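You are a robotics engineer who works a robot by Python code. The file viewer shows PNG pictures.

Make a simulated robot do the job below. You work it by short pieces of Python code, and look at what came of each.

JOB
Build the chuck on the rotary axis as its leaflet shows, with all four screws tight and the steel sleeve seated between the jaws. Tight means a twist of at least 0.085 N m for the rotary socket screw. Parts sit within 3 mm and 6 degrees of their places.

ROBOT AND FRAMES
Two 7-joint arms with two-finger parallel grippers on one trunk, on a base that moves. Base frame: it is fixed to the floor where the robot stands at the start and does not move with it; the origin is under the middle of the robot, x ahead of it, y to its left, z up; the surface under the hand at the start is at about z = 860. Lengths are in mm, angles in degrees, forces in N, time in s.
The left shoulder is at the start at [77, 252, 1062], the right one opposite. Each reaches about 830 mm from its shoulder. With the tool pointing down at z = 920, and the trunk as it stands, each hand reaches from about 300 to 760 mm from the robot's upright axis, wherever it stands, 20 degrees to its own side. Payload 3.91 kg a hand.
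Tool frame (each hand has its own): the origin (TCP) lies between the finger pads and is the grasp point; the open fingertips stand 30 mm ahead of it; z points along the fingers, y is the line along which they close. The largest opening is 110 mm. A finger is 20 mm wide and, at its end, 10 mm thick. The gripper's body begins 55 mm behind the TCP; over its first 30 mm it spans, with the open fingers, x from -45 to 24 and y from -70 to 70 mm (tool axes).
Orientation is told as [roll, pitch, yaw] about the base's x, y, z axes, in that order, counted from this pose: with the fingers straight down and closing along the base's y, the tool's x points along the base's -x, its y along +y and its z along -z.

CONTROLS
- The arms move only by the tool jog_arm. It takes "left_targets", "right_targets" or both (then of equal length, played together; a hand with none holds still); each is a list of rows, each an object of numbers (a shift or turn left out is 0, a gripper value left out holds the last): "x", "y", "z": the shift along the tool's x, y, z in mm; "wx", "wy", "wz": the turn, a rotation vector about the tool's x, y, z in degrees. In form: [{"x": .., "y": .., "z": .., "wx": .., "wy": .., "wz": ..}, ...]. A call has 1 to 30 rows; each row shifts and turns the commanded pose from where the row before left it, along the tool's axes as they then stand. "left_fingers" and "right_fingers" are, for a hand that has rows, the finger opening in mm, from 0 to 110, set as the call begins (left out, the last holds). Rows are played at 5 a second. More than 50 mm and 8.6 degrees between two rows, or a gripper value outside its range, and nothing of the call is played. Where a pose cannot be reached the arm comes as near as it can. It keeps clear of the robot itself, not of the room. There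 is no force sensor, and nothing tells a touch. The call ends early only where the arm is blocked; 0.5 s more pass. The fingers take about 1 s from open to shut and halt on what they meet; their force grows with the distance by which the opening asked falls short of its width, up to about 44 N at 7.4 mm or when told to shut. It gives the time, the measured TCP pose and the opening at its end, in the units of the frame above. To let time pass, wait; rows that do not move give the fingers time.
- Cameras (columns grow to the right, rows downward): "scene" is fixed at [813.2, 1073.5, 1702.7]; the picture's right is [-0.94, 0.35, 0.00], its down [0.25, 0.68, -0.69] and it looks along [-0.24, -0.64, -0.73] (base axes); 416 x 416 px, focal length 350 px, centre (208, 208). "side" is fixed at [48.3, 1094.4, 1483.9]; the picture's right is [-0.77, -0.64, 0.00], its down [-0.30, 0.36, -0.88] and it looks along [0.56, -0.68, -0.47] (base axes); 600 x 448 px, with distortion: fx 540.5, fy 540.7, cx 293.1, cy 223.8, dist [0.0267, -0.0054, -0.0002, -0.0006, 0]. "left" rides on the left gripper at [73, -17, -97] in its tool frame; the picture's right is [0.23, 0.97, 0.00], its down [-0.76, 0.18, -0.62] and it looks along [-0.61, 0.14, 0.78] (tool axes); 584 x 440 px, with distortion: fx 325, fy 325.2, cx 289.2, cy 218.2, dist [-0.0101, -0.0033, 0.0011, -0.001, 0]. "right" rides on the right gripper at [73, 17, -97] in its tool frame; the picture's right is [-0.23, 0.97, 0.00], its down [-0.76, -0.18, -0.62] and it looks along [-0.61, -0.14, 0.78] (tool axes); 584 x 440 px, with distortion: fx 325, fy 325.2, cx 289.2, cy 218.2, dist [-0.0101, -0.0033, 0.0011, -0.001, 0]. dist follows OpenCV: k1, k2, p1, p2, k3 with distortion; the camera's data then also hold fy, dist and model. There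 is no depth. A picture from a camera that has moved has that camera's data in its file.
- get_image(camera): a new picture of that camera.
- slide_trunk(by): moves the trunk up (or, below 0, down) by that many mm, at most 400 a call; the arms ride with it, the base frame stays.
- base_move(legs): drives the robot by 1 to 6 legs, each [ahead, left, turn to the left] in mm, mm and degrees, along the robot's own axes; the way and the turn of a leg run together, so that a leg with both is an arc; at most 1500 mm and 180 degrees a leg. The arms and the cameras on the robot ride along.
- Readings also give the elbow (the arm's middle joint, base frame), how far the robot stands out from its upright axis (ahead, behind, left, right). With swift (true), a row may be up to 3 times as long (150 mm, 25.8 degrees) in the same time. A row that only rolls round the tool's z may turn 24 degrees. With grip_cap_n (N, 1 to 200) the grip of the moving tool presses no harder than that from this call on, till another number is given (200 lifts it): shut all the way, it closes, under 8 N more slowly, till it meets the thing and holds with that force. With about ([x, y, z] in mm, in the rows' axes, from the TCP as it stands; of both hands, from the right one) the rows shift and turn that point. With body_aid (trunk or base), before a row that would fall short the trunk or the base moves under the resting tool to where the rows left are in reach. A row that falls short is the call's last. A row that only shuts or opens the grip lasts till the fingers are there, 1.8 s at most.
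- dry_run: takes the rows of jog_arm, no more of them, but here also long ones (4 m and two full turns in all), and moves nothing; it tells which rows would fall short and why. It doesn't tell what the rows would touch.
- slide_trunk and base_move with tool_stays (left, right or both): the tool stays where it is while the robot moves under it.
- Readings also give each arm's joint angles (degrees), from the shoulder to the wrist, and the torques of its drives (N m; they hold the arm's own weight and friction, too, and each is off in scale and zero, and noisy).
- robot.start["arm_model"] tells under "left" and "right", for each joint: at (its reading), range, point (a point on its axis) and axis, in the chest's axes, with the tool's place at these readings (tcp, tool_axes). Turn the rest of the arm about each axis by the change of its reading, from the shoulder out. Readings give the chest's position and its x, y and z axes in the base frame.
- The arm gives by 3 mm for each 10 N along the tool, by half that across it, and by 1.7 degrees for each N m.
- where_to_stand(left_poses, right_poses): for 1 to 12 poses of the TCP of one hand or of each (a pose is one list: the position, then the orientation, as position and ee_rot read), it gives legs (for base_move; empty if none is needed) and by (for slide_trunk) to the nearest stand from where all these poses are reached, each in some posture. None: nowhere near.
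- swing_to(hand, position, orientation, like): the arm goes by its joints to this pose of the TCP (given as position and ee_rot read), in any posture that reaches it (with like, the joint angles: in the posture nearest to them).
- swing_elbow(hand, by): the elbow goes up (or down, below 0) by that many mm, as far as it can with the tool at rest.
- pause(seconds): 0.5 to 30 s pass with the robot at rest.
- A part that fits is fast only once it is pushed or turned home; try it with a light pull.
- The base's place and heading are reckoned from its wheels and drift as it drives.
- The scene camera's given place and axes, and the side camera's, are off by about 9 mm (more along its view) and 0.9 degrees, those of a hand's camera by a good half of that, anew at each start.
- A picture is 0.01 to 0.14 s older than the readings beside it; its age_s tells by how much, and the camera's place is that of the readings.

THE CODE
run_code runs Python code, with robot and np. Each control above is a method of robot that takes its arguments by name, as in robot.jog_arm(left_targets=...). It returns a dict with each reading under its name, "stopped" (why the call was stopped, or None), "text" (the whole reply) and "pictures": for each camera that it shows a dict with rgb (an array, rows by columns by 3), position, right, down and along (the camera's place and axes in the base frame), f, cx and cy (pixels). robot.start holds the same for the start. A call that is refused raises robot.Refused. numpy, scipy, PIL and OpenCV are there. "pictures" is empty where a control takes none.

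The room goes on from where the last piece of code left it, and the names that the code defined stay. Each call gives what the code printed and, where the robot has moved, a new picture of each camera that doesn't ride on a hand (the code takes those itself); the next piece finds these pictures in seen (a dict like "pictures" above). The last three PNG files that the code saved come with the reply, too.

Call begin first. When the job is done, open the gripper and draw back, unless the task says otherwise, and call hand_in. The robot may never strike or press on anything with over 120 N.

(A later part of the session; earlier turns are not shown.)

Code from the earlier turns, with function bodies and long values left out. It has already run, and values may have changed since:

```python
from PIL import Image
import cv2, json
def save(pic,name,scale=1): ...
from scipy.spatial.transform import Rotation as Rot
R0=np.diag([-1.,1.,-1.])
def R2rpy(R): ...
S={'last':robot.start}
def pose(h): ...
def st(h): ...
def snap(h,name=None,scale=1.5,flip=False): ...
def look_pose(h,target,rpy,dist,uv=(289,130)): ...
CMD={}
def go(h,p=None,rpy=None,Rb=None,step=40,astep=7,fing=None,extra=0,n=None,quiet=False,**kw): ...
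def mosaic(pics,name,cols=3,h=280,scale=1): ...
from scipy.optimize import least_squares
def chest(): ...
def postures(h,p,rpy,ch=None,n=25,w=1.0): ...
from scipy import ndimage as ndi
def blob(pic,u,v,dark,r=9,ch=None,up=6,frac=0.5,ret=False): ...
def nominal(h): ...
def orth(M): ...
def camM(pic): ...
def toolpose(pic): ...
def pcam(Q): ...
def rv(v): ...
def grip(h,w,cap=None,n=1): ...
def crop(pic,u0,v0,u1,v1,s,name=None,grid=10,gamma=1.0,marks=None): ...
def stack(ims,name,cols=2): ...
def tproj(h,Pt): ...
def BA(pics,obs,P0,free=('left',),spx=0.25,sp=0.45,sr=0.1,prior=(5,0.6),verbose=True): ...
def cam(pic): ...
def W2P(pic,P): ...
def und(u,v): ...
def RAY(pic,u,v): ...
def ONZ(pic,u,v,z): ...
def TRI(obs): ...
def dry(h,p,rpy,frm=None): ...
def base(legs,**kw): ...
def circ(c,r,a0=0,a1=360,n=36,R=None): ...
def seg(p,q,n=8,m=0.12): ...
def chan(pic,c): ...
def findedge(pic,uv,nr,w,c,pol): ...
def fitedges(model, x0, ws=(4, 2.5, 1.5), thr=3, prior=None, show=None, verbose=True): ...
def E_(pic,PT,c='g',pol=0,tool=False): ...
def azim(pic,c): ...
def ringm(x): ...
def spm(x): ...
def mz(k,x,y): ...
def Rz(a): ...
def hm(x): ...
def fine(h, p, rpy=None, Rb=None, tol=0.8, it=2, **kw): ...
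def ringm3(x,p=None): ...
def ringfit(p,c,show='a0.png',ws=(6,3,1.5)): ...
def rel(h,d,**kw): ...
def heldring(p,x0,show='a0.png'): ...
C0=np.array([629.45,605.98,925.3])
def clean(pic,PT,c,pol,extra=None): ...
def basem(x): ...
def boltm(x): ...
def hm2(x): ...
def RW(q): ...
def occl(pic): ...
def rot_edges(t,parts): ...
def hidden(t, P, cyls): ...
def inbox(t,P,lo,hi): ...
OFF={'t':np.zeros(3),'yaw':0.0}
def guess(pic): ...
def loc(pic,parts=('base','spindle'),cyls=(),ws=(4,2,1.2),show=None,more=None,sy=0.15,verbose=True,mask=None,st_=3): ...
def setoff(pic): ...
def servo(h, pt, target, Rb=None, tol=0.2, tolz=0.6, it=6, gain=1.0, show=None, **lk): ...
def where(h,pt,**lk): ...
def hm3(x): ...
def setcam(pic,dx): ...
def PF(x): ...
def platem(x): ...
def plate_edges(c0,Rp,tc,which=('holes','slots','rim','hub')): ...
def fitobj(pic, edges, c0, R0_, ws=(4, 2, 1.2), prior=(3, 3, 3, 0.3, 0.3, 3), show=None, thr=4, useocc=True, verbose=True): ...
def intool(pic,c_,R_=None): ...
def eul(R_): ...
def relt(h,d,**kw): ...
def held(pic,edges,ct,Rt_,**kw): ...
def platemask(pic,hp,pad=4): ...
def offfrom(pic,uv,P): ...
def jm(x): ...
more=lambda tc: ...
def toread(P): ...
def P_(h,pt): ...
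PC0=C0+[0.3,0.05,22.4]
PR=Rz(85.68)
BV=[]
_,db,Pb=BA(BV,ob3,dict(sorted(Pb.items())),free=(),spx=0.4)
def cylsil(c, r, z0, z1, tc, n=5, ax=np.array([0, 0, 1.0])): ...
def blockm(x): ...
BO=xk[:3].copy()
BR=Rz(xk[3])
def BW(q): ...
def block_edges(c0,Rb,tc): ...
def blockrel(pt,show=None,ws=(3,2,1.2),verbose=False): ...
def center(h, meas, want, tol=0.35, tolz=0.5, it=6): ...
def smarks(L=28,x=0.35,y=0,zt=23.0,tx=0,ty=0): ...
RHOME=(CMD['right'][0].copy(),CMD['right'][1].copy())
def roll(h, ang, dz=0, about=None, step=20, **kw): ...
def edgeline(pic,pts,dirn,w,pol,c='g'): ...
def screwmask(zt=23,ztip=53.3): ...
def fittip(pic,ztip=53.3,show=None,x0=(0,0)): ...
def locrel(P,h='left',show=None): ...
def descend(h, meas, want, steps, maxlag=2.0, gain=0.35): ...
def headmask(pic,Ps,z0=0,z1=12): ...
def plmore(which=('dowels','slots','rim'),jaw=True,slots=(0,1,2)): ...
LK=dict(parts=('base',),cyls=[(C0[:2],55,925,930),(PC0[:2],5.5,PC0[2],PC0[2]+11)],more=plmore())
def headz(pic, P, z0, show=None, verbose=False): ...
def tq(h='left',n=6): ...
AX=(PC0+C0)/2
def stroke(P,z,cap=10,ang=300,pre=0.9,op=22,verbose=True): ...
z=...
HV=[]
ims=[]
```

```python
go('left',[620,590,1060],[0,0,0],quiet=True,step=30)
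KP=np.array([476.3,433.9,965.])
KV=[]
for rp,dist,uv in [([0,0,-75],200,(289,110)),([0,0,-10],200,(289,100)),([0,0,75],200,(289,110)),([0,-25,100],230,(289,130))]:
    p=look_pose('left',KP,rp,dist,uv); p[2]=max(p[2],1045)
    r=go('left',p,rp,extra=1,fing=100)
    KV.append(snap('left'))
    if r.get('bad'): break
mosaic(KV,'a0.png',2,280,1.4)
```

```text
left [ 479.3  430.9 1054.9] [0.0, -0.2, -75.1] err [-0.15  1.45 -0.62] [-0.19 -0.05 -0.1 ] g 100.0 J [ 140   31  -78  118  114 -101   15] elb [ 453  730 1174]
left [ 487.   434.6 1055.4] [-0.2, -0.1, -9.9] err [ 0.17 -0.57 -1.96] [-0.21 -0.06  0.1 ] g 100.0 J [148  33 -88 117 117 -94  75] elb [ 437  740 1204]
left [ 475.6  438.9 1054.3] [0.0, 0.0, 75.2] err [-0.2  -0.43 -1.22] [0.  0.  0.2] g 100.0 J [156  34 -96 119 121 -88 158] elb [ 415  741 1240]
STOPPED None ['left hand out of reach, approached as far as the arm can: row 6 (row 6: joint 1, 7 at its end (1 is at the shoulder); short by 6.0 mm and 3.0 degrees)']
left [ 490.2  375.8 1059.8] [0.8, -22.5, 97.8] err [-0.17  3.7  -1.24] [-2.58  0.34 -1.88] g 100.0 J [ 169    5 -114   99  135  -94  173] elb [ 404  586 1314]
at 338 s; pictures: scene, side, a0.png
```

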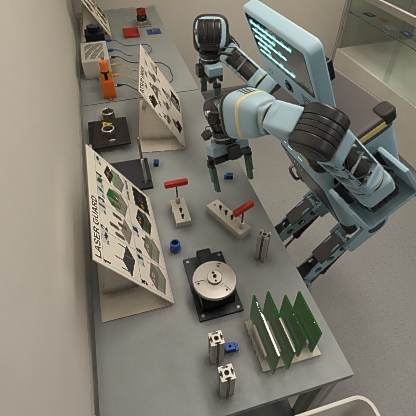

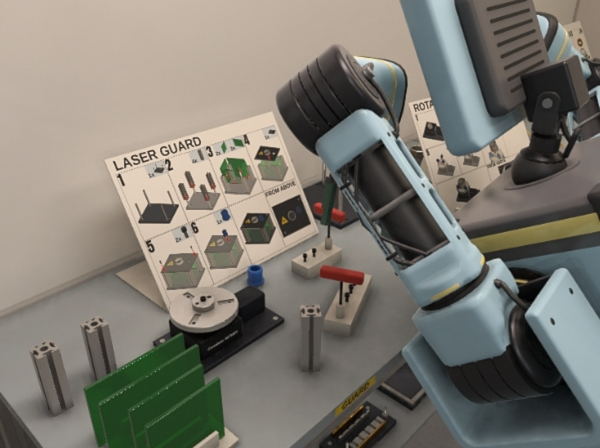

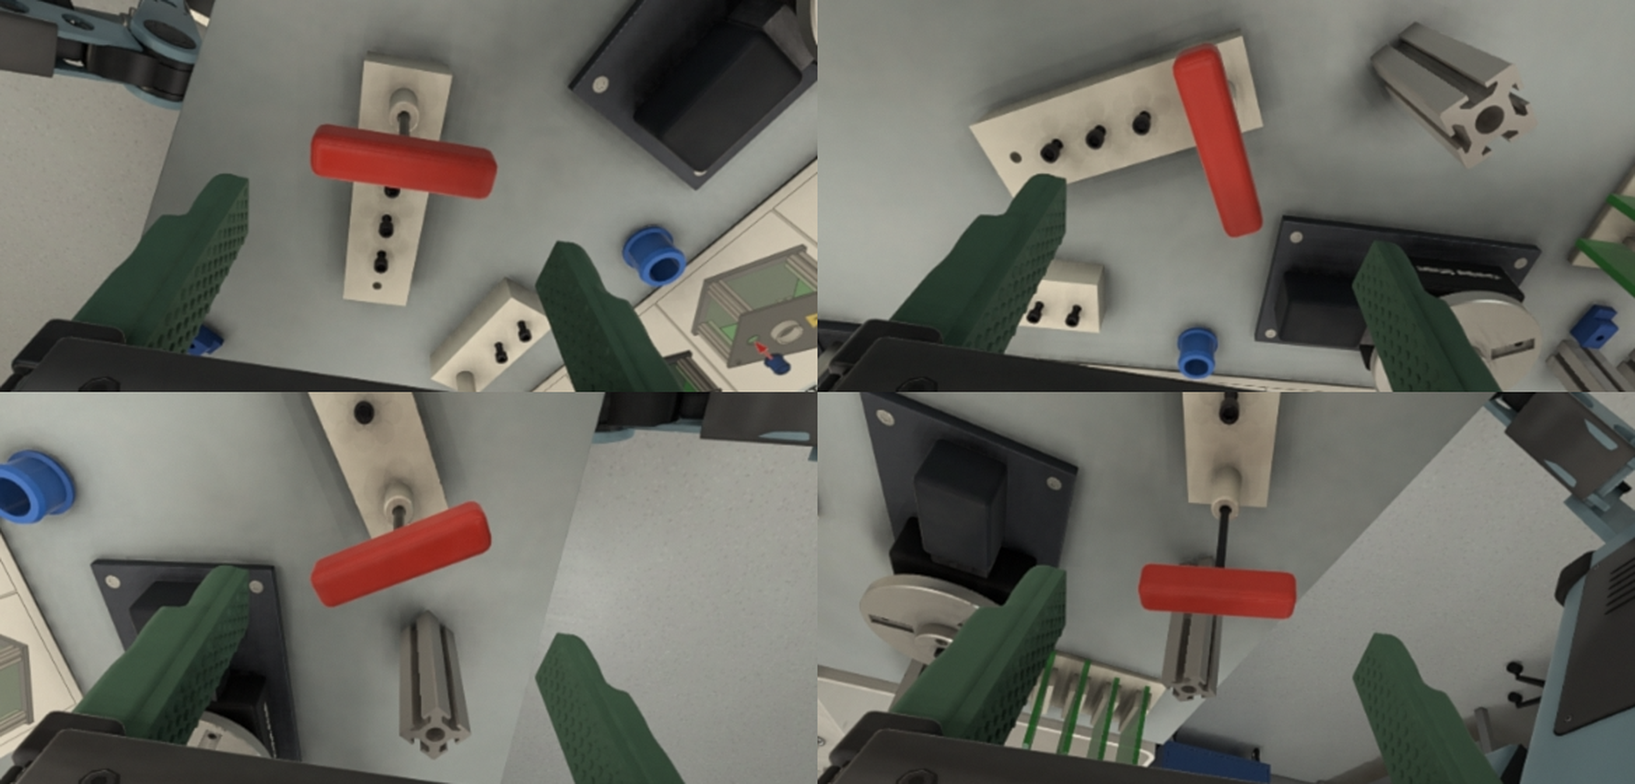

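```python
go('left',[480,430,1060],[0,0,15],quiet=True)
def fixcam(pic,c_,R_,c0,R0_):
    t,Rc=cam(pic);Q=R0_@R_.T;pic['cam']=(c0+Q@(t-c_),Q@Rc)
for p in KV:
    c_,R_=fitobj(p,block_edges,BO,BR,prior=(.6,.6,.6,.1,.1,.15));fixcam(p,c_,R_,BO,BR)
def redcont(pic,near):
    f=pic['rgb'].astype(np.float32);g=(f[...,0]-f[...,1])
    lab,_=ndi.label(g>35);u,v=np.round(near).astype(int);m=lab==lab[v,u]
    cs=cv2.findContours(m.astype(np.uint8),cv2.RETR_EXTERNAL,cv2.CHAIN_APPROX_NONE)[0];c_=max(cs,key=len)[:,0,:].astype(float)
    t=np.roll(c_,-3,0)-np.roll(c_,3,0);t/=np.linalg.norm(t,axis=1)[:,None]+1e-9;nr=np.c_[-t[:,1],t[:,0]]
    e,val=findedge(pic,c_,nr,2,'rg',0)
    gm=ndi.binary_dilation(ndi.binary_opening(((f[...,1]-f[...,0])>0.16*f[...,1]+2)),iterations=4)
    ok=(val>4)&~gm[c_[:,1].astype(int),c_[:,0].astype(int)]&(c_.min(1)>2)
    return e[ok][::3]
def raybox(o,D,c_,R_,h):
    ol=(o-c_)@R_;Dl=D@R_;s0=-(Dl@ol);lo=s0-60;hi=s0+60
    f=lambda s:np.linalg.norm(np.maximum(np.abs(ol+Dl*s[:,None])-h,0),axis=1)
    for k in range(40):
        a_=lo+(hi-lo)*.382;b_=lo+(hi-lo)*.618;w=f(a_)<f(b_);hi=np.where(w,b_,hi);lo=np.where(w,lo,a_)
    return f((lo+hi)/2)
RC=[]
for p in KV:
    e=redcont(p,W2P(p,[476,434,970])[0]);RC.append((cam(p)[0],np.array([RAY(p,*q)[1] for q in e])))
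def fh(x): return np.concatenate([raybox(o,D,x[:3],Rot.from_euler('xyz',x[3:6],degrees=True).as_matrix(),x[6:9]-x[9])-x[9] for o,D in RC])
s=least_squares(fh,[476,434,968,0,0,19,35,7,7,4],loss='soft_l1',f_scale=.3,diff_step=1e-5);print(s.x,np.abs(s.fun).mean());xkey=s.x
print(BR.T@(xkey[:3]-BO),BR.T@(Pb['T']-BO))
stack([crop(KV[3],265,55,315,135,10,gamma=0.5),crop(KV[0],265,50,315,100,10,gamma=0.5),crop(KV[2],262,50,312,100,10,gamma=0.5)],'a0.png',3)
```

```text
fit [ 0.18  0.96  0.1  -0.04 -0.01 -0.05] n 82 med 0.07 inl 1.0
fit [ 0.3   0.7   0.41 -0.02 -0.03  0.07] n 81 med 0.06 inl 1.0
fit [0.13 0.29 0.37 0.01 0.01 0.02] n 25 med 0.05 inl 1.0
fit [ 0.11 -0.16 -0.43 -0.04 -0.01 -0.03] n 33 med 0.08 inl 0.97
[479.19 432.31 983.02   0.13  -1.42  19.15  40.83  15.22  10.82   0.  ] 5.702896342995902e-09
[126.77  -2.27  94.46] [129.17  -0.07  26.75]
at 341 s; pictures: scene, side, a0.png
```

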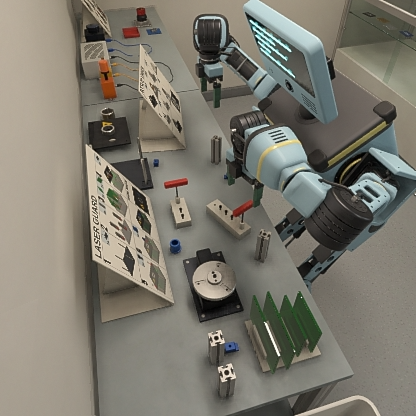

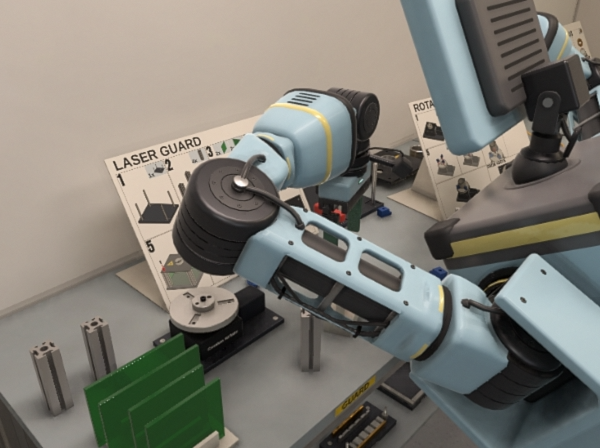

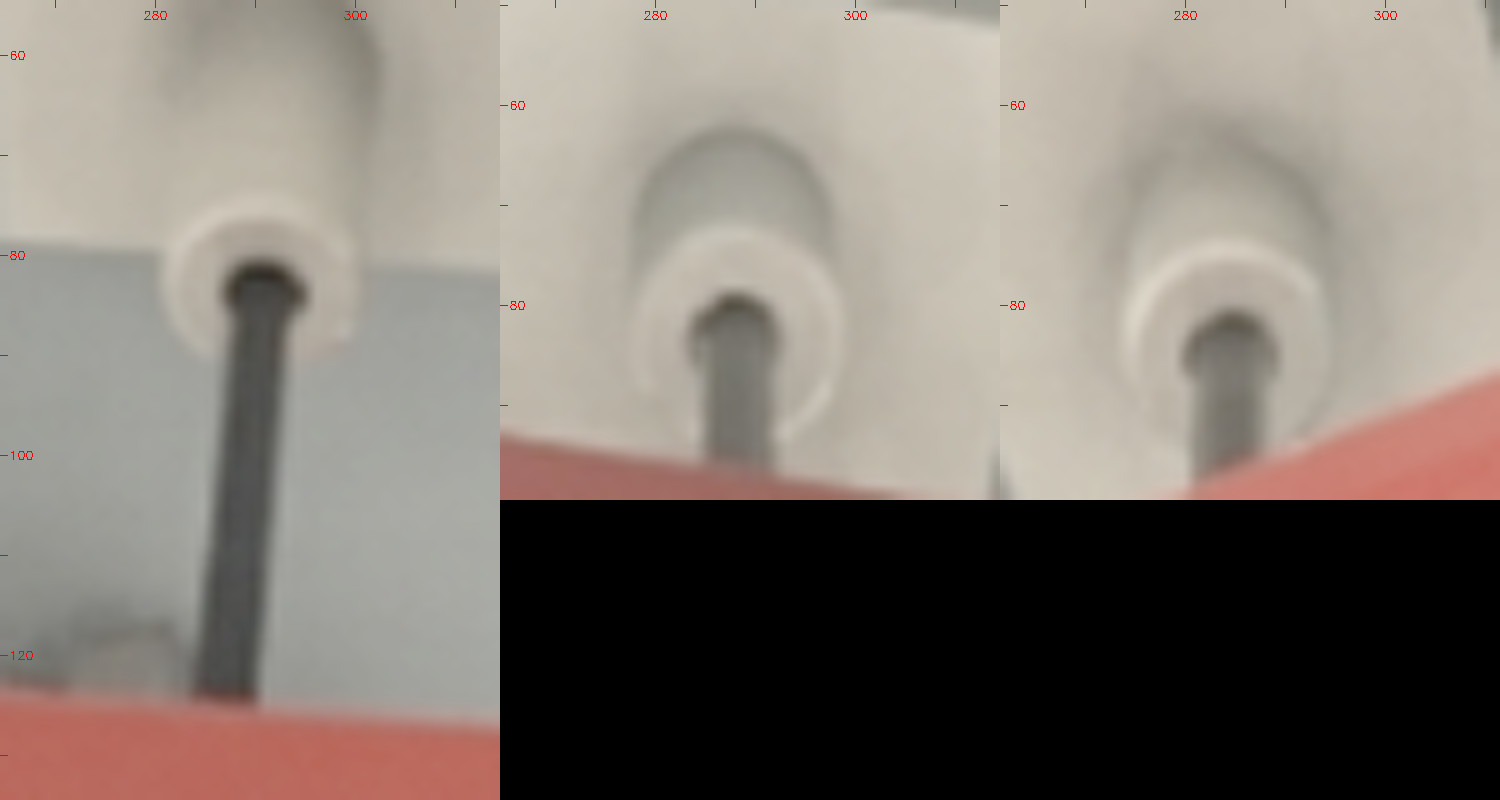

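```python
def raybox(o,D,c_,R_,h):
    ol=(o-c_)@R_;Dl=D@R_;s0=-(Dl@ol);lo=s0-60;hi=s0+60
    def f(s):
        q=np.abs(ol+Dl*s[:,None])-h;return np.linalg.norm(np.maximum(q,0),axis=1)+np.minimum(q.max(1),0)
    for k in range(45):
        a_=lo+(hi-lo)*.382;b_=lo+(hi-lo)*.618;w=f(a_)<f(b_);hi=np.where(w,b_,hi);lo=np.where(w,lo,a_)
    return f((lo+hi)/2)
s=least_squares(fh,[476,434,978,0.1,0.1,19,35,8,8,4],loss='soft_l1',f_scale=.3);print(s.x,np.abs(s.fun).mean());xkey=s.x
print(BR.T@(xkey[:3]-BO))
def tm(x): return [E_(p,circ(x[:3],x[3],azim(p,x[:3]*0+Pb['T'])-100,azim(p,Pb['T'])+100,12),'g',1) for p in (KV[0],KV[2],KV[3],BV[2],BV[3])]
xt=fitedges(tm,[476.3,433.9,915.3,3.6],ws=(2,1.2));print(BR.T@(xt[:3]-BO))
```

```text
[476.31 433.69 974.03  -0.26   0.01  18.95  37.49   8.67   9.94   4.94] 0.09634766823148827
[129.01   0.01  85.47]
fit [476.22 433.82 915.68   3.35] n 60 med 0.08 inl 1.0
[129.17   0.05  27.12]
at 341 s; pictures: none, as the robot has not moved
```

```python
HB=np.array([129.05,0.03,85.47]);HH=xkey[6:9].copy();HRO=xkey[9]
def handlerel(x0):
    pic=snap('left');e=redcont(pic,tproj('left',x0)[0] if np.isscalar(x0[0]) else None)
    return pic,e
go('left',[476.3,433.7,1030],[0,0,18.95],fing=40,step=15)
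pic,m=blockrel(HB,show='a0.png',verbose=True);print(m)
pic,m=center('left',lambda:blockrel(HB),[0,0,20],tol=0.7,tolz=2,it=3)
pic,m=center('left',lambda:blockrel(HB,show='a0.png'),[0,0,-18],tol=0.35,tolz=1,it=7)
save(pic,'a1.png',1.5);print(eul(R0@intool(pic,*pic['blk'])[1]))
```

```text
left [ 476.6  435.4 1030.5] [0.2, -0.2, 18.7] err [0.3 1.7 0.5] [ 0.25 -0.12 -0.25] g 89.0 J [149  33 -90 120 117 -91 106] elb [ 437  737 1201]
fit [0.87 1.28 0.05 0.09 0.01 0.05] n 82 med 0.06 inl 1.0
[ 0.07 -1.34 57.08]
  m [ 0.14 -1.34 57.13]
  m [ 0.38  0.12 19.96]
  m [ 0.39  0.14 19.97]
  m [ -0.69   0.47 -18.44]
  m [  0.09  -0.57 -17.79]
  m [  0.17  -0.55 -17.72]
  m [  0.15  -0.58 -17.69]
  m [  0.16  -0.57 -17.69]
  m [ -0.49   0.25 -18.63]
[ 0.33  0.3  90.22]
at 348 s; pictures: scene, side, a0.png, a1.png
```

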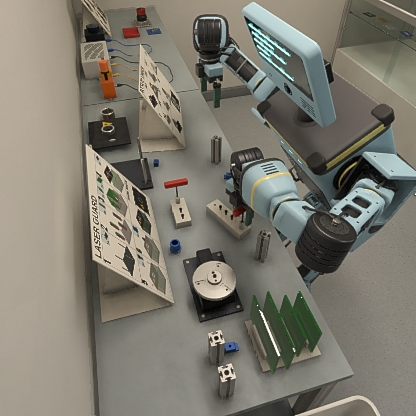

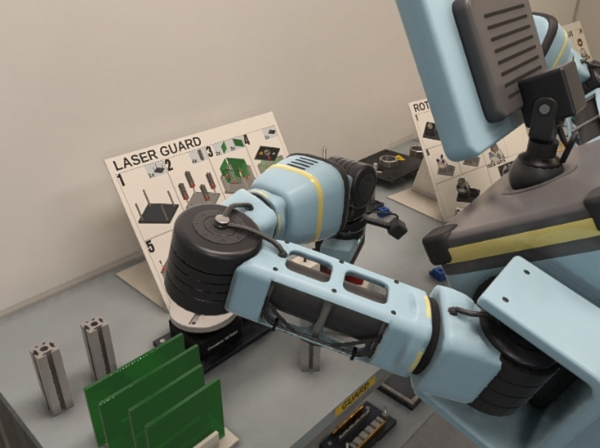

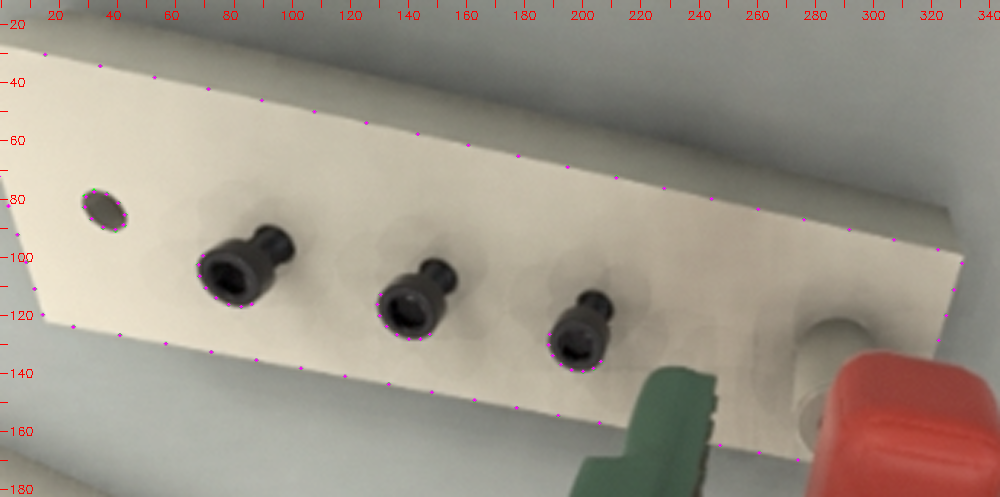

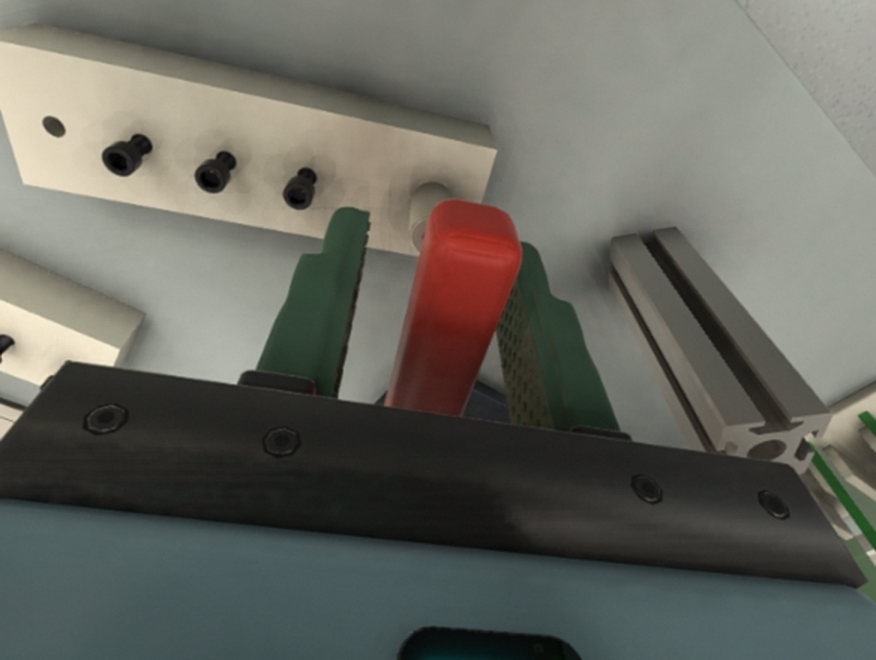

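```python
print(grip('left',0,cap=40,n=1))
pic,m=blockrel(HB);print(m,S['last']['left_grip_width']);keygrasp=(m.copy(),intool(pic,*pic['blk'])[1],CMD['left'][0].copy(),CMD['left'][1].copy())
kp=[]
for k in range(4):
    rel('left',[0,0,15],step=4,quiet=True);pic,m=blockrel(HB);print(m);kp.append(pic)
stack([crop(p,255,70,325,170,6,gamma=0.6) for p in kp],'a0.png',4)
```

```text
16.9
[ -0.39   0.24 -18.72] 16.9
[-0.16 -0.3  -3.06]
[-0.33 -0.1  12.17]
[-0.4  -0.32 26.78]
[-0.79 -0.47 41.72]
at 354 s; pictures: scene, side, a0.png
```

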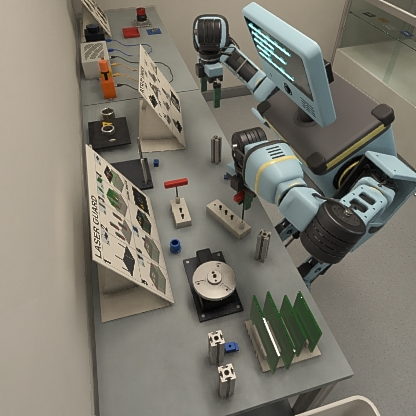

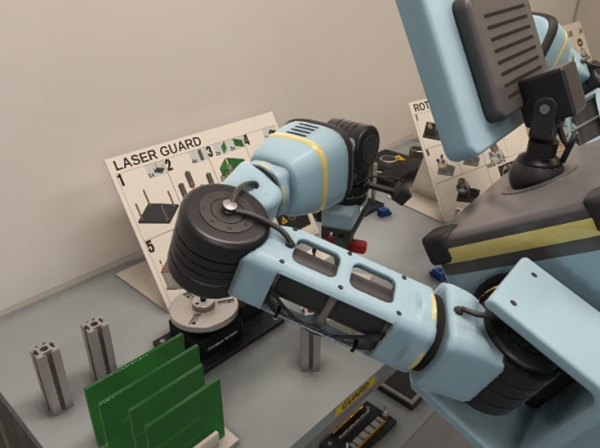

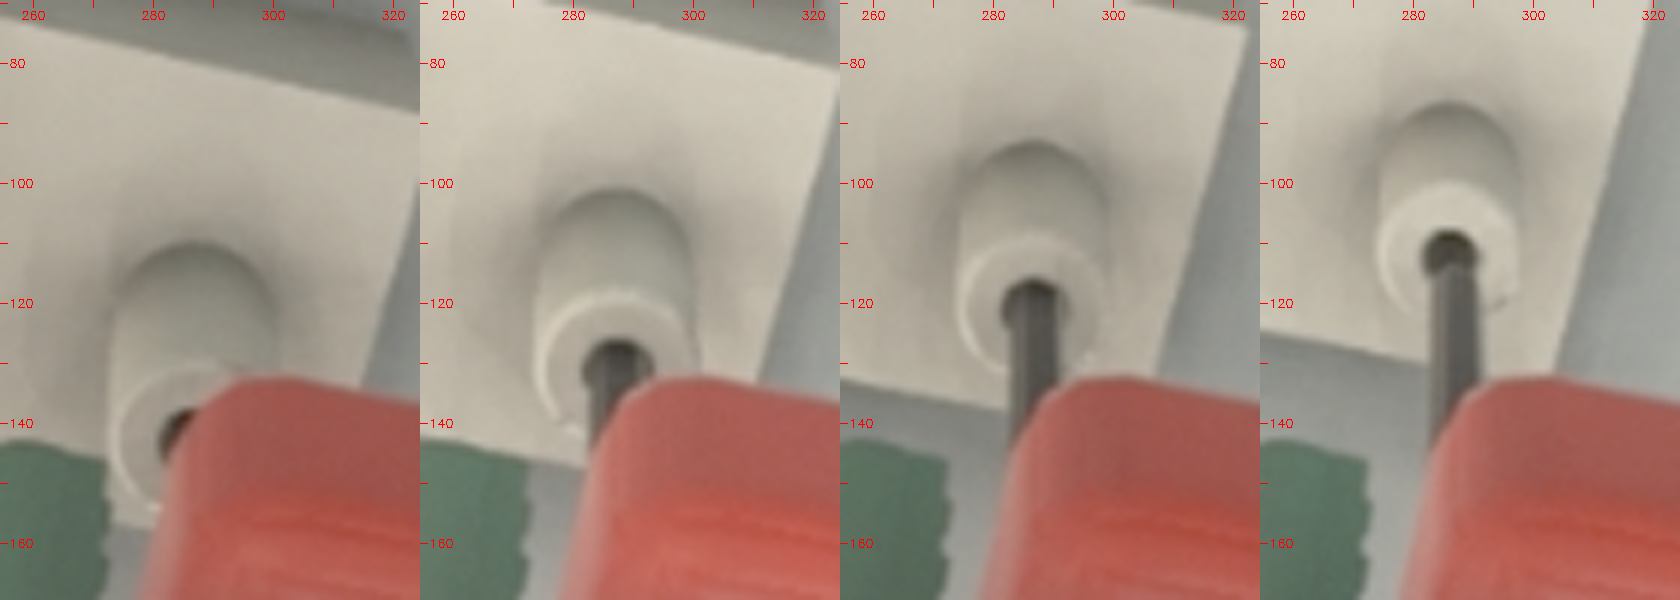

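```python
rel('left',[0,0,75],step=20,quiet=True)
go('left',[502,345,1150],[0,0,0])
k0=snap('left')
rp=[0,-50,95];p=np.array([509.77,217.19,1122])
go('right',[470,120,1140],[0,-20,45],quiet=True)
go('right',p,rp,extra=1)
KS=[]
for k in range(2):
    s_=snap('right');KS.append((s_,pose('left')))
    if k==0: roll('left',180)
k1=snap('left')
ims=[]
for p_,(tl,Rl) in KS:
    u,v=W2P(p_,tl+Rl@np.array([0,0,92.]))[0].astype(int)
    ims.append(crop(p_,u-25,v-5,u+45,v+135,7,gamma=0.6))
ims+=[crop(k,272,100,302,150,16,gamma=0.5) for k in (k0,k1)]
stack(ims,'a0.png',4)
```

```text
left [ 501.9  343.  1154.6] [0.5, 0.0, -0.3] err [-0.1 -2.   4.6] [ 0.5 -0.  -0.3] g 16.9 J [ 153   13  -79   91  122 -106   85] elb [ 454  629 1245]
right [ 509.   216.9 1120.9] [0.4, -50.0, 94.7] err [-0.77 -0.29 -1.1 ] [-0.02  0.26  0.01] g 109.7 J [127  53 -63 116 130 -70 -25] elb [ 394 -170 1099]
at 363 s; pictures: scene, side, a0.png
```

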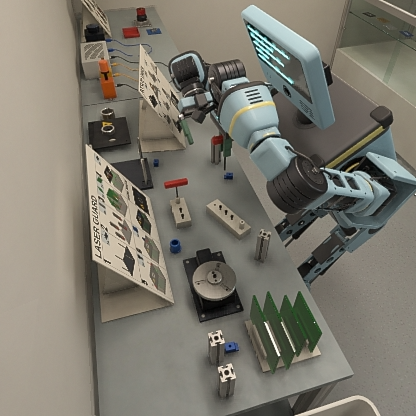

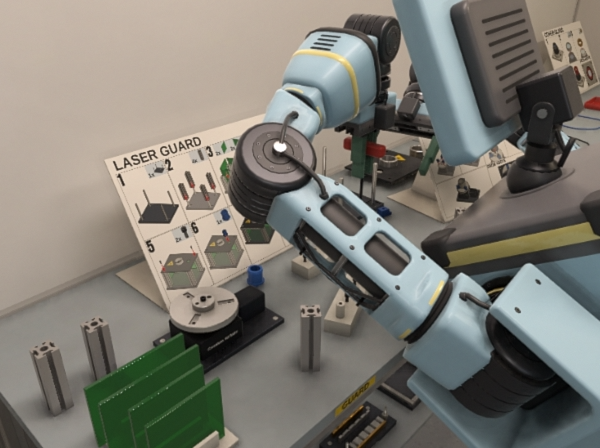

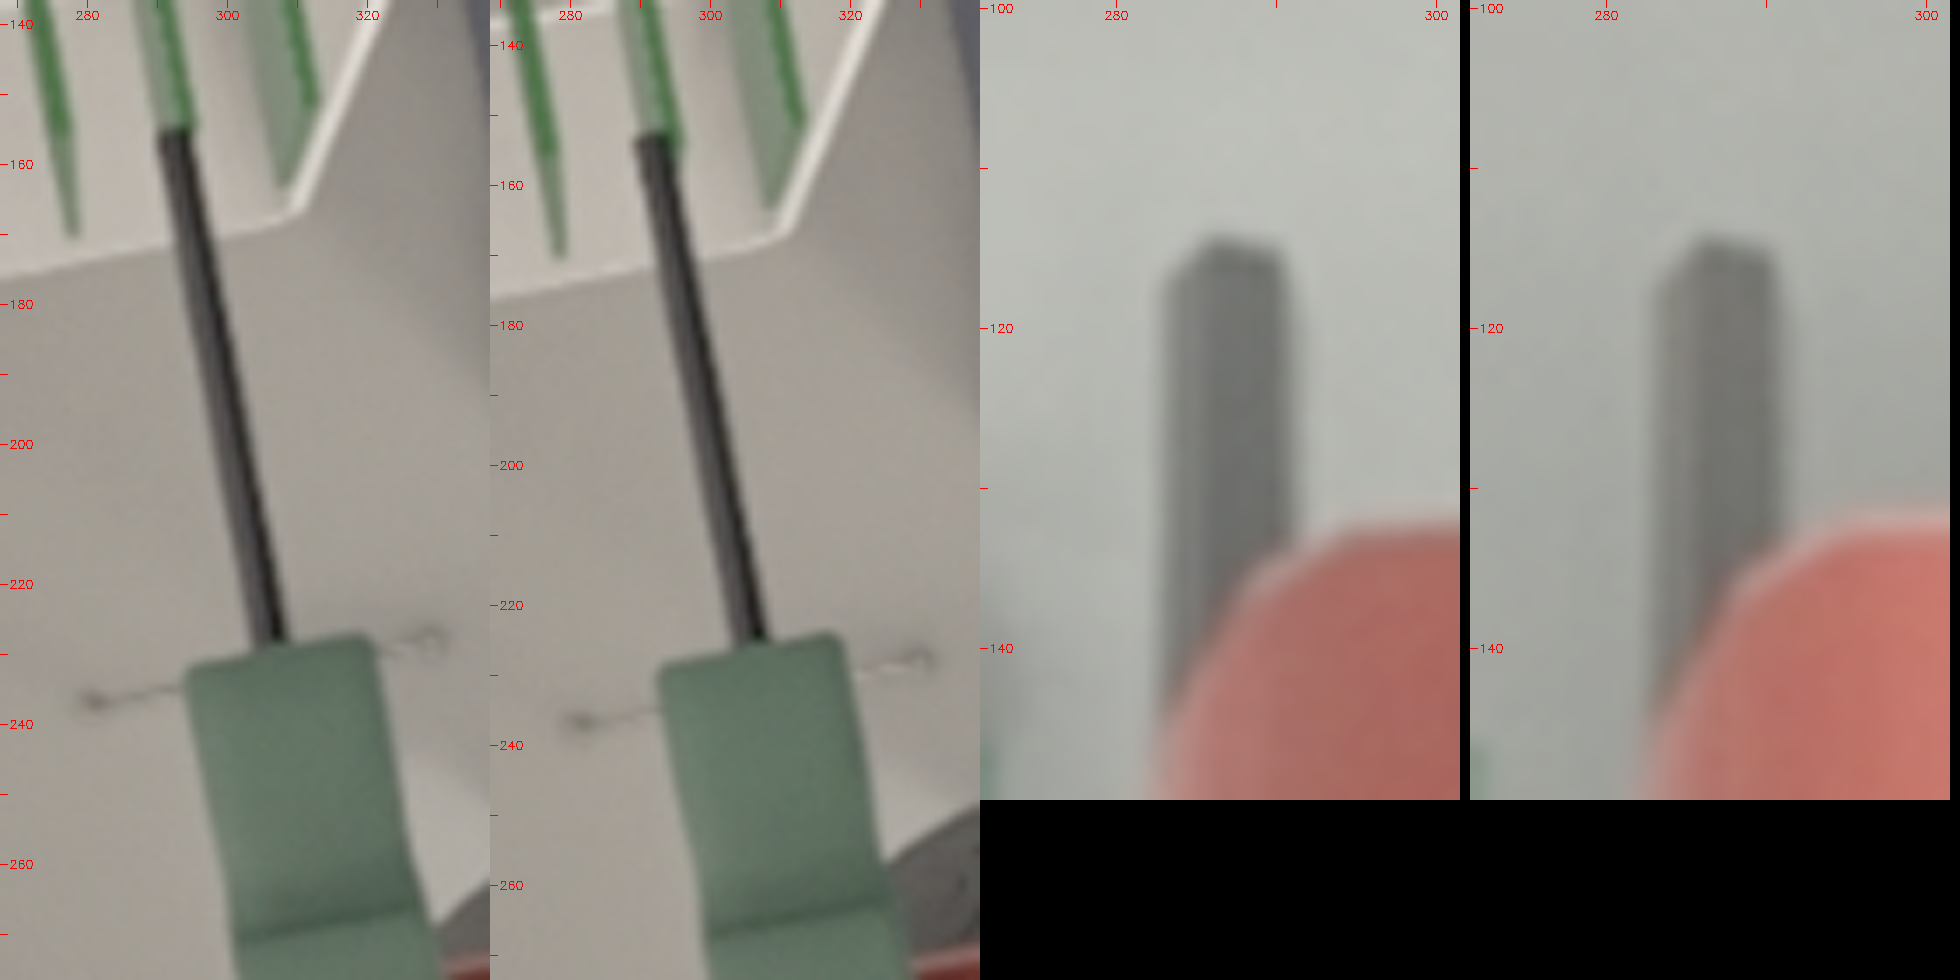

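```python
for (p_,(tl,Rl)),du,dv in zip(KS,(0,-0.5),(0,-2.8)):
    ln=lambda a,b,n=12:np.linspace(a,b,n)+[du,dv]
    fl=edgeline(p_,ln((294.5,236),(299.5,258)),(1,-.19),2.5,-1);fr=edgeline(p_,ln((321.5,232),(325.5,253)),(1,-.19),2.5,1)
    sl=edgeline(p_,ln((291,160),(303,225),30),(1,-.19),2.5,-1);sr=edgeline(p_,ln((295.8,160),(308.2,225),30),(1,-.19),2.5,1)
    tip=edgeline(p_,ln((291.7,155.2),(293.2,154.9),3),(.19,1),2,-1);ft=np.vstack([edgeline(p_,ln((297,231),(301,230.2),4),(.19,1),2,-1),edgeline(p_,ln((311,228.2),(317,227),4),(.19,1),2,-1)])
    def onplane(uv,dy):
        out=[]
        for u,v in uv:
            o,d=RAY(p_,u,v);y=tl[1]+dy;out.append(Rl.T@(o+d*(y-o[1])/d[1]-tl))
        return np.array(out)
    FL,FR,SL,SR,TP_,FT=onplane(fl,-14),onplane(fr,-14),onplane(sl,0),onplane(sr,0),onplane(tip,-2),onplane(ft,-9 )
    zt=FT[:,2].mean()
    lf=lambda A:np.polyfit(A[:,2]-zt,A[:,0],1)
    print('finger',(lf(FL)+lf(FR))/2*[57.3,1],'w',lf(FL)[1]-lf(FR)[1],'shank',(lf(SL)+lf(SR))/2*[57.3,1],'w',lf(SL)[1]-lf(SR)[1],'len',TP_[:,2].mean()-zt,zt)
def keytip(pic,zt,x0=(-0.4,0),show=None,verbose=True):
    def m(x):
        V=[np.array([x[0]+x[2]*np.cos(a),x[1]+x[2]*np.sin(a),zt]) for a in np.radians([90,30,-30,-90])+np.radians(x[3])]
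        up=np.array([0,0,-1.])
        return [E_(pic,s_,'g',1,1) for s_ in [seg(V[3],V[3]+up*25,8,.08),seg(V[0]+up*22,V[0],8,.08),seg(V[1],V[2],4,.2),seg(V[2],V[3],3,.25)]]
    return fitedges(m,[*x0,2.7,0],ws=(2.5,1.5),show=show,prior=[3,3,1,2],verbose=verbose)
for zt in (90.5,91.5): keytip(k0,zt,show='a0.png');keytip(k1,zt)
```

```text
finger [-0.72 -2.36] w -20.371256332895697 shank [-0.43 -2.72] w -4.349188172099537 len 58.00627536201765 24.159598773041566
finger [0.73 3.91] w 20.44507919151502 shank [0.76 3.52] w 4.250108669407638 len 57.480416848095544 24.34123969013504
fit [-0.22 -0.32  2.49 -0.07] n 23 med 0.02 inl 1.0
fit [-0.23 -0.33  2.45 -0.15] n 23 med 0.02 inl 1.0
fit [-0.61 -0.23  2.51 -0.04] n 23 med 0.02 inl 1.0
fit [-0.63 -0.23  2.47 -0.15] n 23 med 0.01 inl 1.0
at 363 s; pictures: a0.png
```

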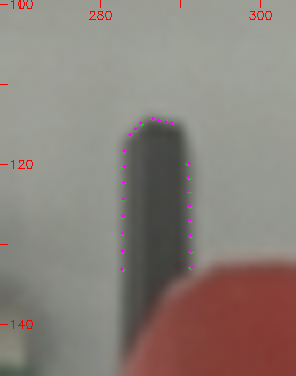

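```python
go('right',[470,120,1140],[0,-20,45],quiet=True)
go('right',RHOME[0]+[0,-20,-10],Rb=RHOME[1],quiet=True)
roll('left',-180)
go('left',[600,560,1120],[0,0,0],quiet=True)
def keymask():
    m=np.zeros((440,584),np.uint8)
    pts=np.vstack([tproj('left',circ([0,0,z],3.2,n=14)[0]) for z in (20,92)])
    cv2.fillConvexPoly(m,cv2.convexHull(np.round(pts).astype(np.int32)),1)
    return ndi.binary_dilation(m>0,iterations=2)
LK=dict(parts=('base',),cyls=[(C0[:2],55,925,930),(PC0[:2],5.5,PC0[2],PC0[2]+6)],more=plmore(),mask=keymask())
TPT=PC0+PR@np.array([0,11.5,0])
go('left',toread(TPT+[0,0,105]),[0,0,0],step=25)
pic,m=center('left',lambda:locrel(TPT,show='a0.png'),[0,0,93.5],tol=0.8,tolz=0.7,it=4)
pic,m,lag=descend('left',lambda:locrel(TPT),[0,0,90.5],[0.8]*11,maxlag=1.8,gain=0)
crop(pic,255,85,325,150,10,'a1.png',gamma=0.6);
```

```text
left [ 624.2  608.7 1053.6] [0.1, 0.1, -0.3] err [0.28 0.61 0.02] [ 0.1  0.1 -0.3] g 16.9 J [ 147   47  -94   92  108 -104   46] elb [ 398  805 1164]
  m [  0.76  -1.49 106.85]
  m [-0.77 -0.91 94.26]
  m [ 0.77 -0.48 94.23]
  m [ 0.46  0.35 94.18]
  xy [0.53 0.61] depth -2.4 lag -0.47 t7 0.08 g 16.9
  xy [0.5 0.7] depth -1.76 lag -0.31 t7 0.04 g 16.9
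  xy [0.56 0.67] depth -0.76 lag -0.51 t7 0.04 g 16.9
  xy [0.56 0.66] depth -0.76 lag 0.3 t7 0.07 g 16.9
  xy [0.55 0.68] depth -0.74 lag 1.08 t7 0.09 g 16.9
  xy [0.54 0.68] depth -0.74 lag 1.88 t7 0.12 g 16.9
at 376 s; pictures: scene, side, a0.png, a1.png
```

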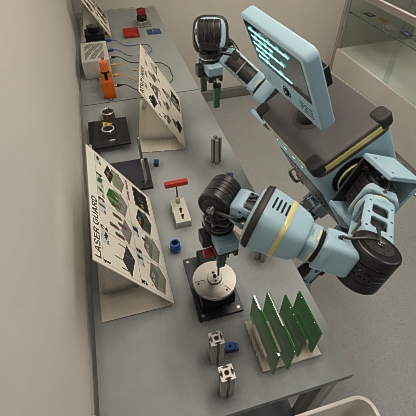

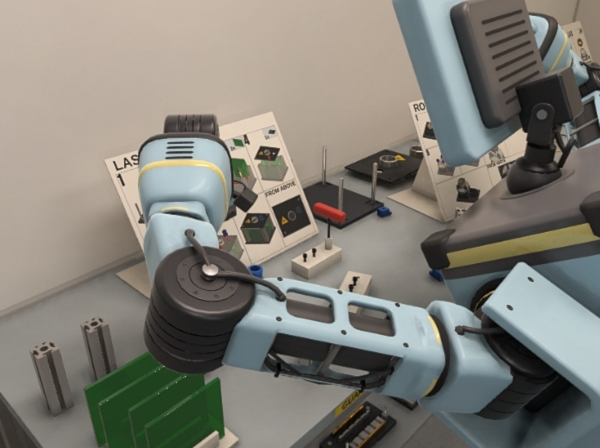

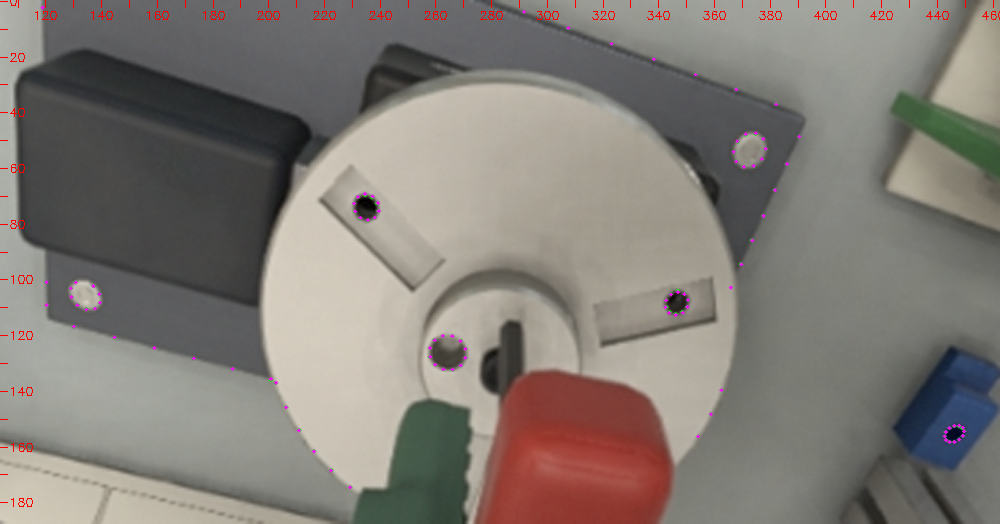

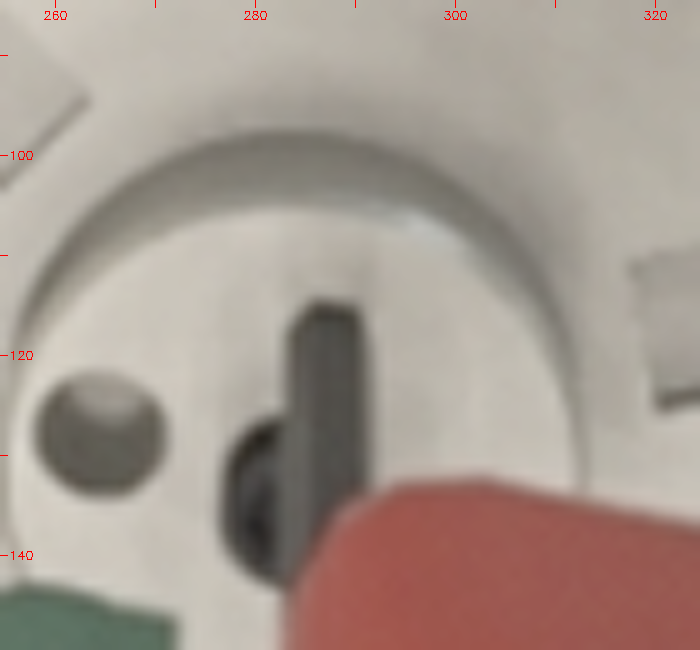

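```python
relt('left',[0,0,-14],quiet=True,step=5)
KT=np.array([-0.52,-0.25,91.25])
def fithead(pics,P,z0=5.0,show=None):
    def m(x):
        out=[]
        for p in pics:
            A=azim(p,P);out.append(E_(p,circ([x[0],x[1],P[2]+x[2]],x[3],A+95,A+265,12),'g',1))
            out.append(E_(p,circ([x[0],x[1],P[2]+x[4]],x[3],A-70,A+70,10),'g',1))
        return out
    return fitedges(m,[P[0],P[1],z0,4.68,0.3],ws=(2.5,1.5),show=show,prior=[2,2,2,1,2])
def rect(pic,c_,R=5.5,n=111):
    g=np.linspace(-R,R,n);X,Y=np.meshgrid(g,g[::-1]);uv=W2P(pic,np.c_[X.ravel()+c_[0],Y.ravel()+c_[1],np.full(X.size,c_[2])])
    return ndi.map_coordinates(chan(pic,'log'),[uv[:,1],uv[:,0]],order=3,prefilter=False).reshape(n,n)
def hexang(pics,c_,show=None):
    I=np.mean([rect(p,c_) for p in pics],0);n=I.shape[0];res=[]
    th=np.radians(np.arange(0,360,3.))
    for r0,r1 in ((2.2,2.6),(2.6,3.0),(3.0,3.4)):
        pr=np.mean([ndi.map_coordinates(I,[(5.5-r*np.sin(th))*10,(5.5+r*np.cos(th))*10],order=1) for r in np.linspace(r0,r1,5)],0)
        z=-(pr*np.exp(6j*th)).mean();res.append((round(np.degrees(np.angle(z))/6%60,1),round(abs(z),2)))
    if show:
        J=np.clip((I-I.min())/(np.percentile(I,45)-I.min()),0,1);Image.fromarray((J*255).astype(np.uint8)).resize((555,555),Image.BICUBIC).save(show)
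    return res
xhd=fithead(HV,AX,show='a0.png');print(xhd[:2]-C0[:2])
HC=np.array([xhd[0],xhd[1],AX[2]+xhd[2]+0.3])
print(hexang(HV,HC,'a1.png'))
for p in HV: print(hexang([p],HC))
```

```text
fit [629.4  606.1    5.25   4.74   0.08] n 110 med 0.02 inl 1.0
[-0.05  0.12]
[(np.float64(47.9), np.float64(1.91)), (np.float64(45.2), np.float64(1.14)), (np.float64(43.4), np.float64(0.39))]
[(np.float64(47.7), np.float64(2.34)), (np.float64(46.5), np.float64(1.55)), (np.float64(48.7), np.float64(0.72))]
[(np.float64(43.4), np.float64(0.51)), (np.float64(38.3), np.float64(0.73)), (np.float64(39.3), np.float64(0.57))]
[(np.float64(48.2), np.float64(2.91)), (np.float64(43.9), np.float64(2.36)), (np.float64(39.4), np.float64(1.37))]
[(np.float64(45.9), np.float64(2.1)), (np.float64(47.6), np.float64(1.0)), (np.float64(58.9), np.float64(0.41))]
[(np.float64(51.2), np.float64(1.88)), (np.float64(52.8), np.float64(0.47)), (np.float64(13.2), np.float64(0.39))]
at 377 s; pictures: scene, side, a0.png, a1.png
```

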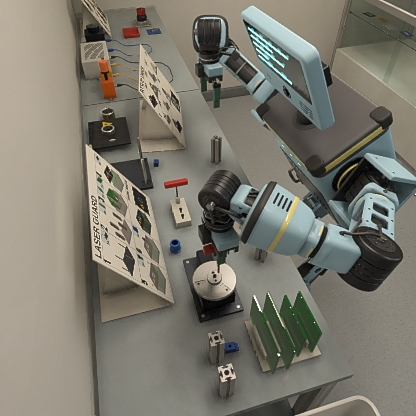

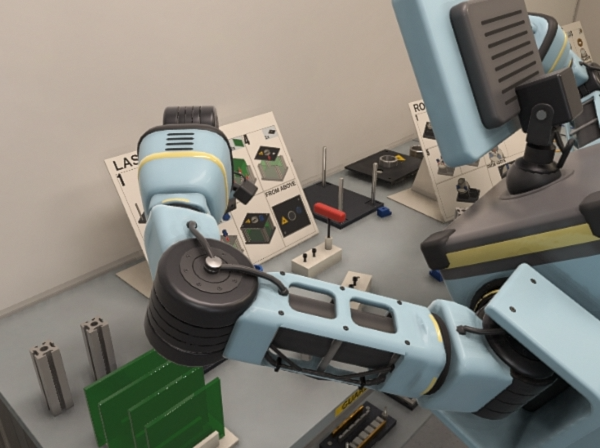

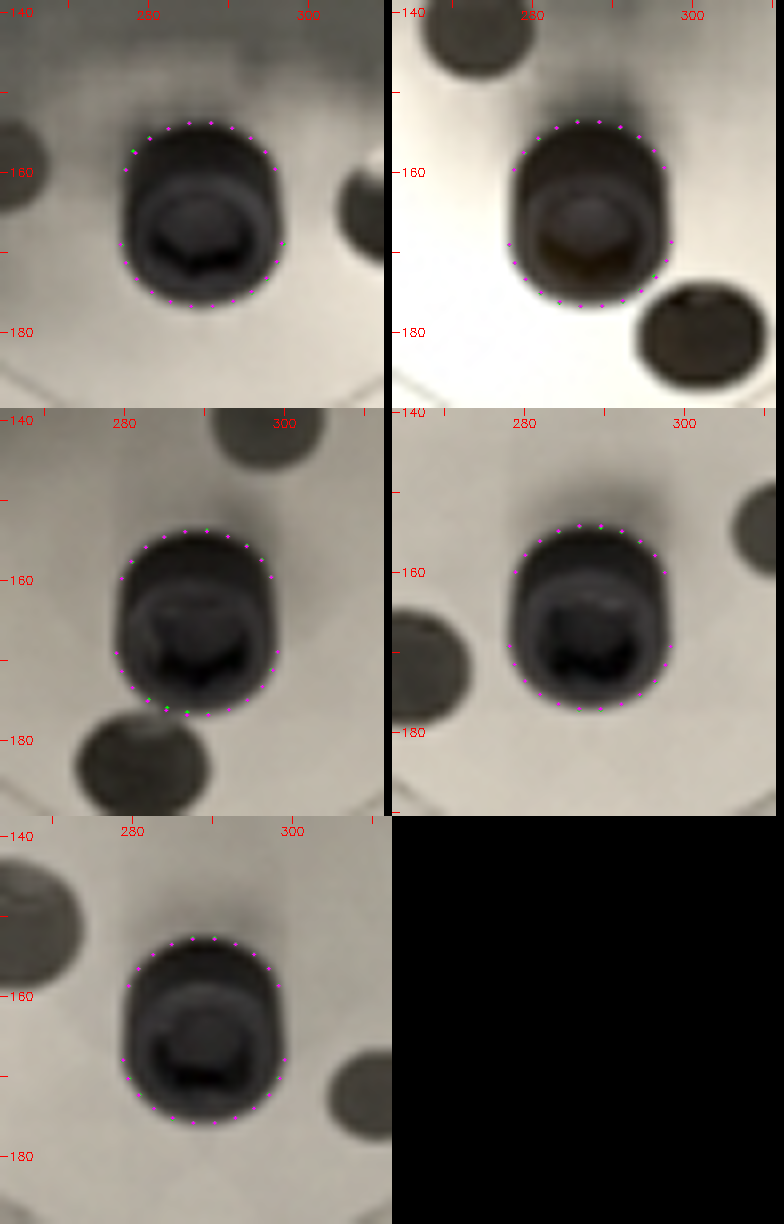

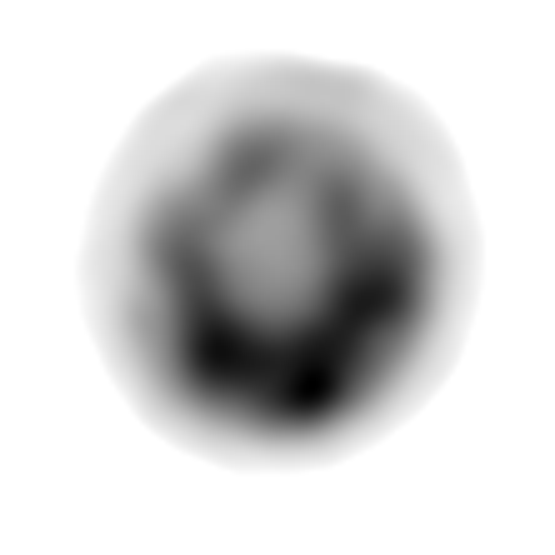

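```python
go('left',toread(HC+[0,0,91.25+8]),[0,0,0],quiet=True)
roll('left',-(77.5-OFF['yaw']))
pic,m=center('left',lambda:locrel(HC),KT+[0,0,2.5],tol=0.25,it=8)
print(R2rpy(pic['true'][1]))
im1=crop(pic,267,95,307,140,14,gamma=0.45)
pic,m,lag=descend('left',lambda:locrel(HC),KT,[1]*9,maxlag=1.6,gain=0.3)
stack([im1,crop(pic,267,95,307,140,14,gamma=0.45)],'a0.png')
```

```text
m [  1.79   0.38 102.76]
  m [ 0.07  0.11 93.32]
  m [-0.94 -0.05 94.26]
  m [-1.03 -0.08 94.34]
  m [-1.08  0.04 93.3 ]
  m [ 0.04 -0.68 93.52]
  m [-1.22 -0.52 94.16]
  m [-1.21 -0.57 94.23]
[-0.04 -0.15 76.91]
  xy [-0.07 -0.15] depth -1.37 lag -0.62 t7 0.06 g 16.9
  xy [-0.13 -0.14] depth -1.16 lag 0.17 t7 0.09 g 16.9
  xy [-0.07 -0.08] depth 0.24 lag -0.22 t7 0.06 g 16.9
  xy [-0.    0.08] depth 1.51 lag -0.5 t7 0.03 g 16.9
  xy [0.02 0.08] depth 2.75 lag -0.74 t7 0.12 g 16.9
  xy [0.06 0.13] depth 2.92 lag 0.09 t7 0.1 g 16.9
  xy [ 0.03 -0.02] depth 3.08 lag 0.93 t7 0.07 g 16.9
  xy [ 0.02 -0.02] depth 3.1 lag 1.92 t7 0.08 g 16.9
at 387 s; pictures: scene, side, a0.png
```

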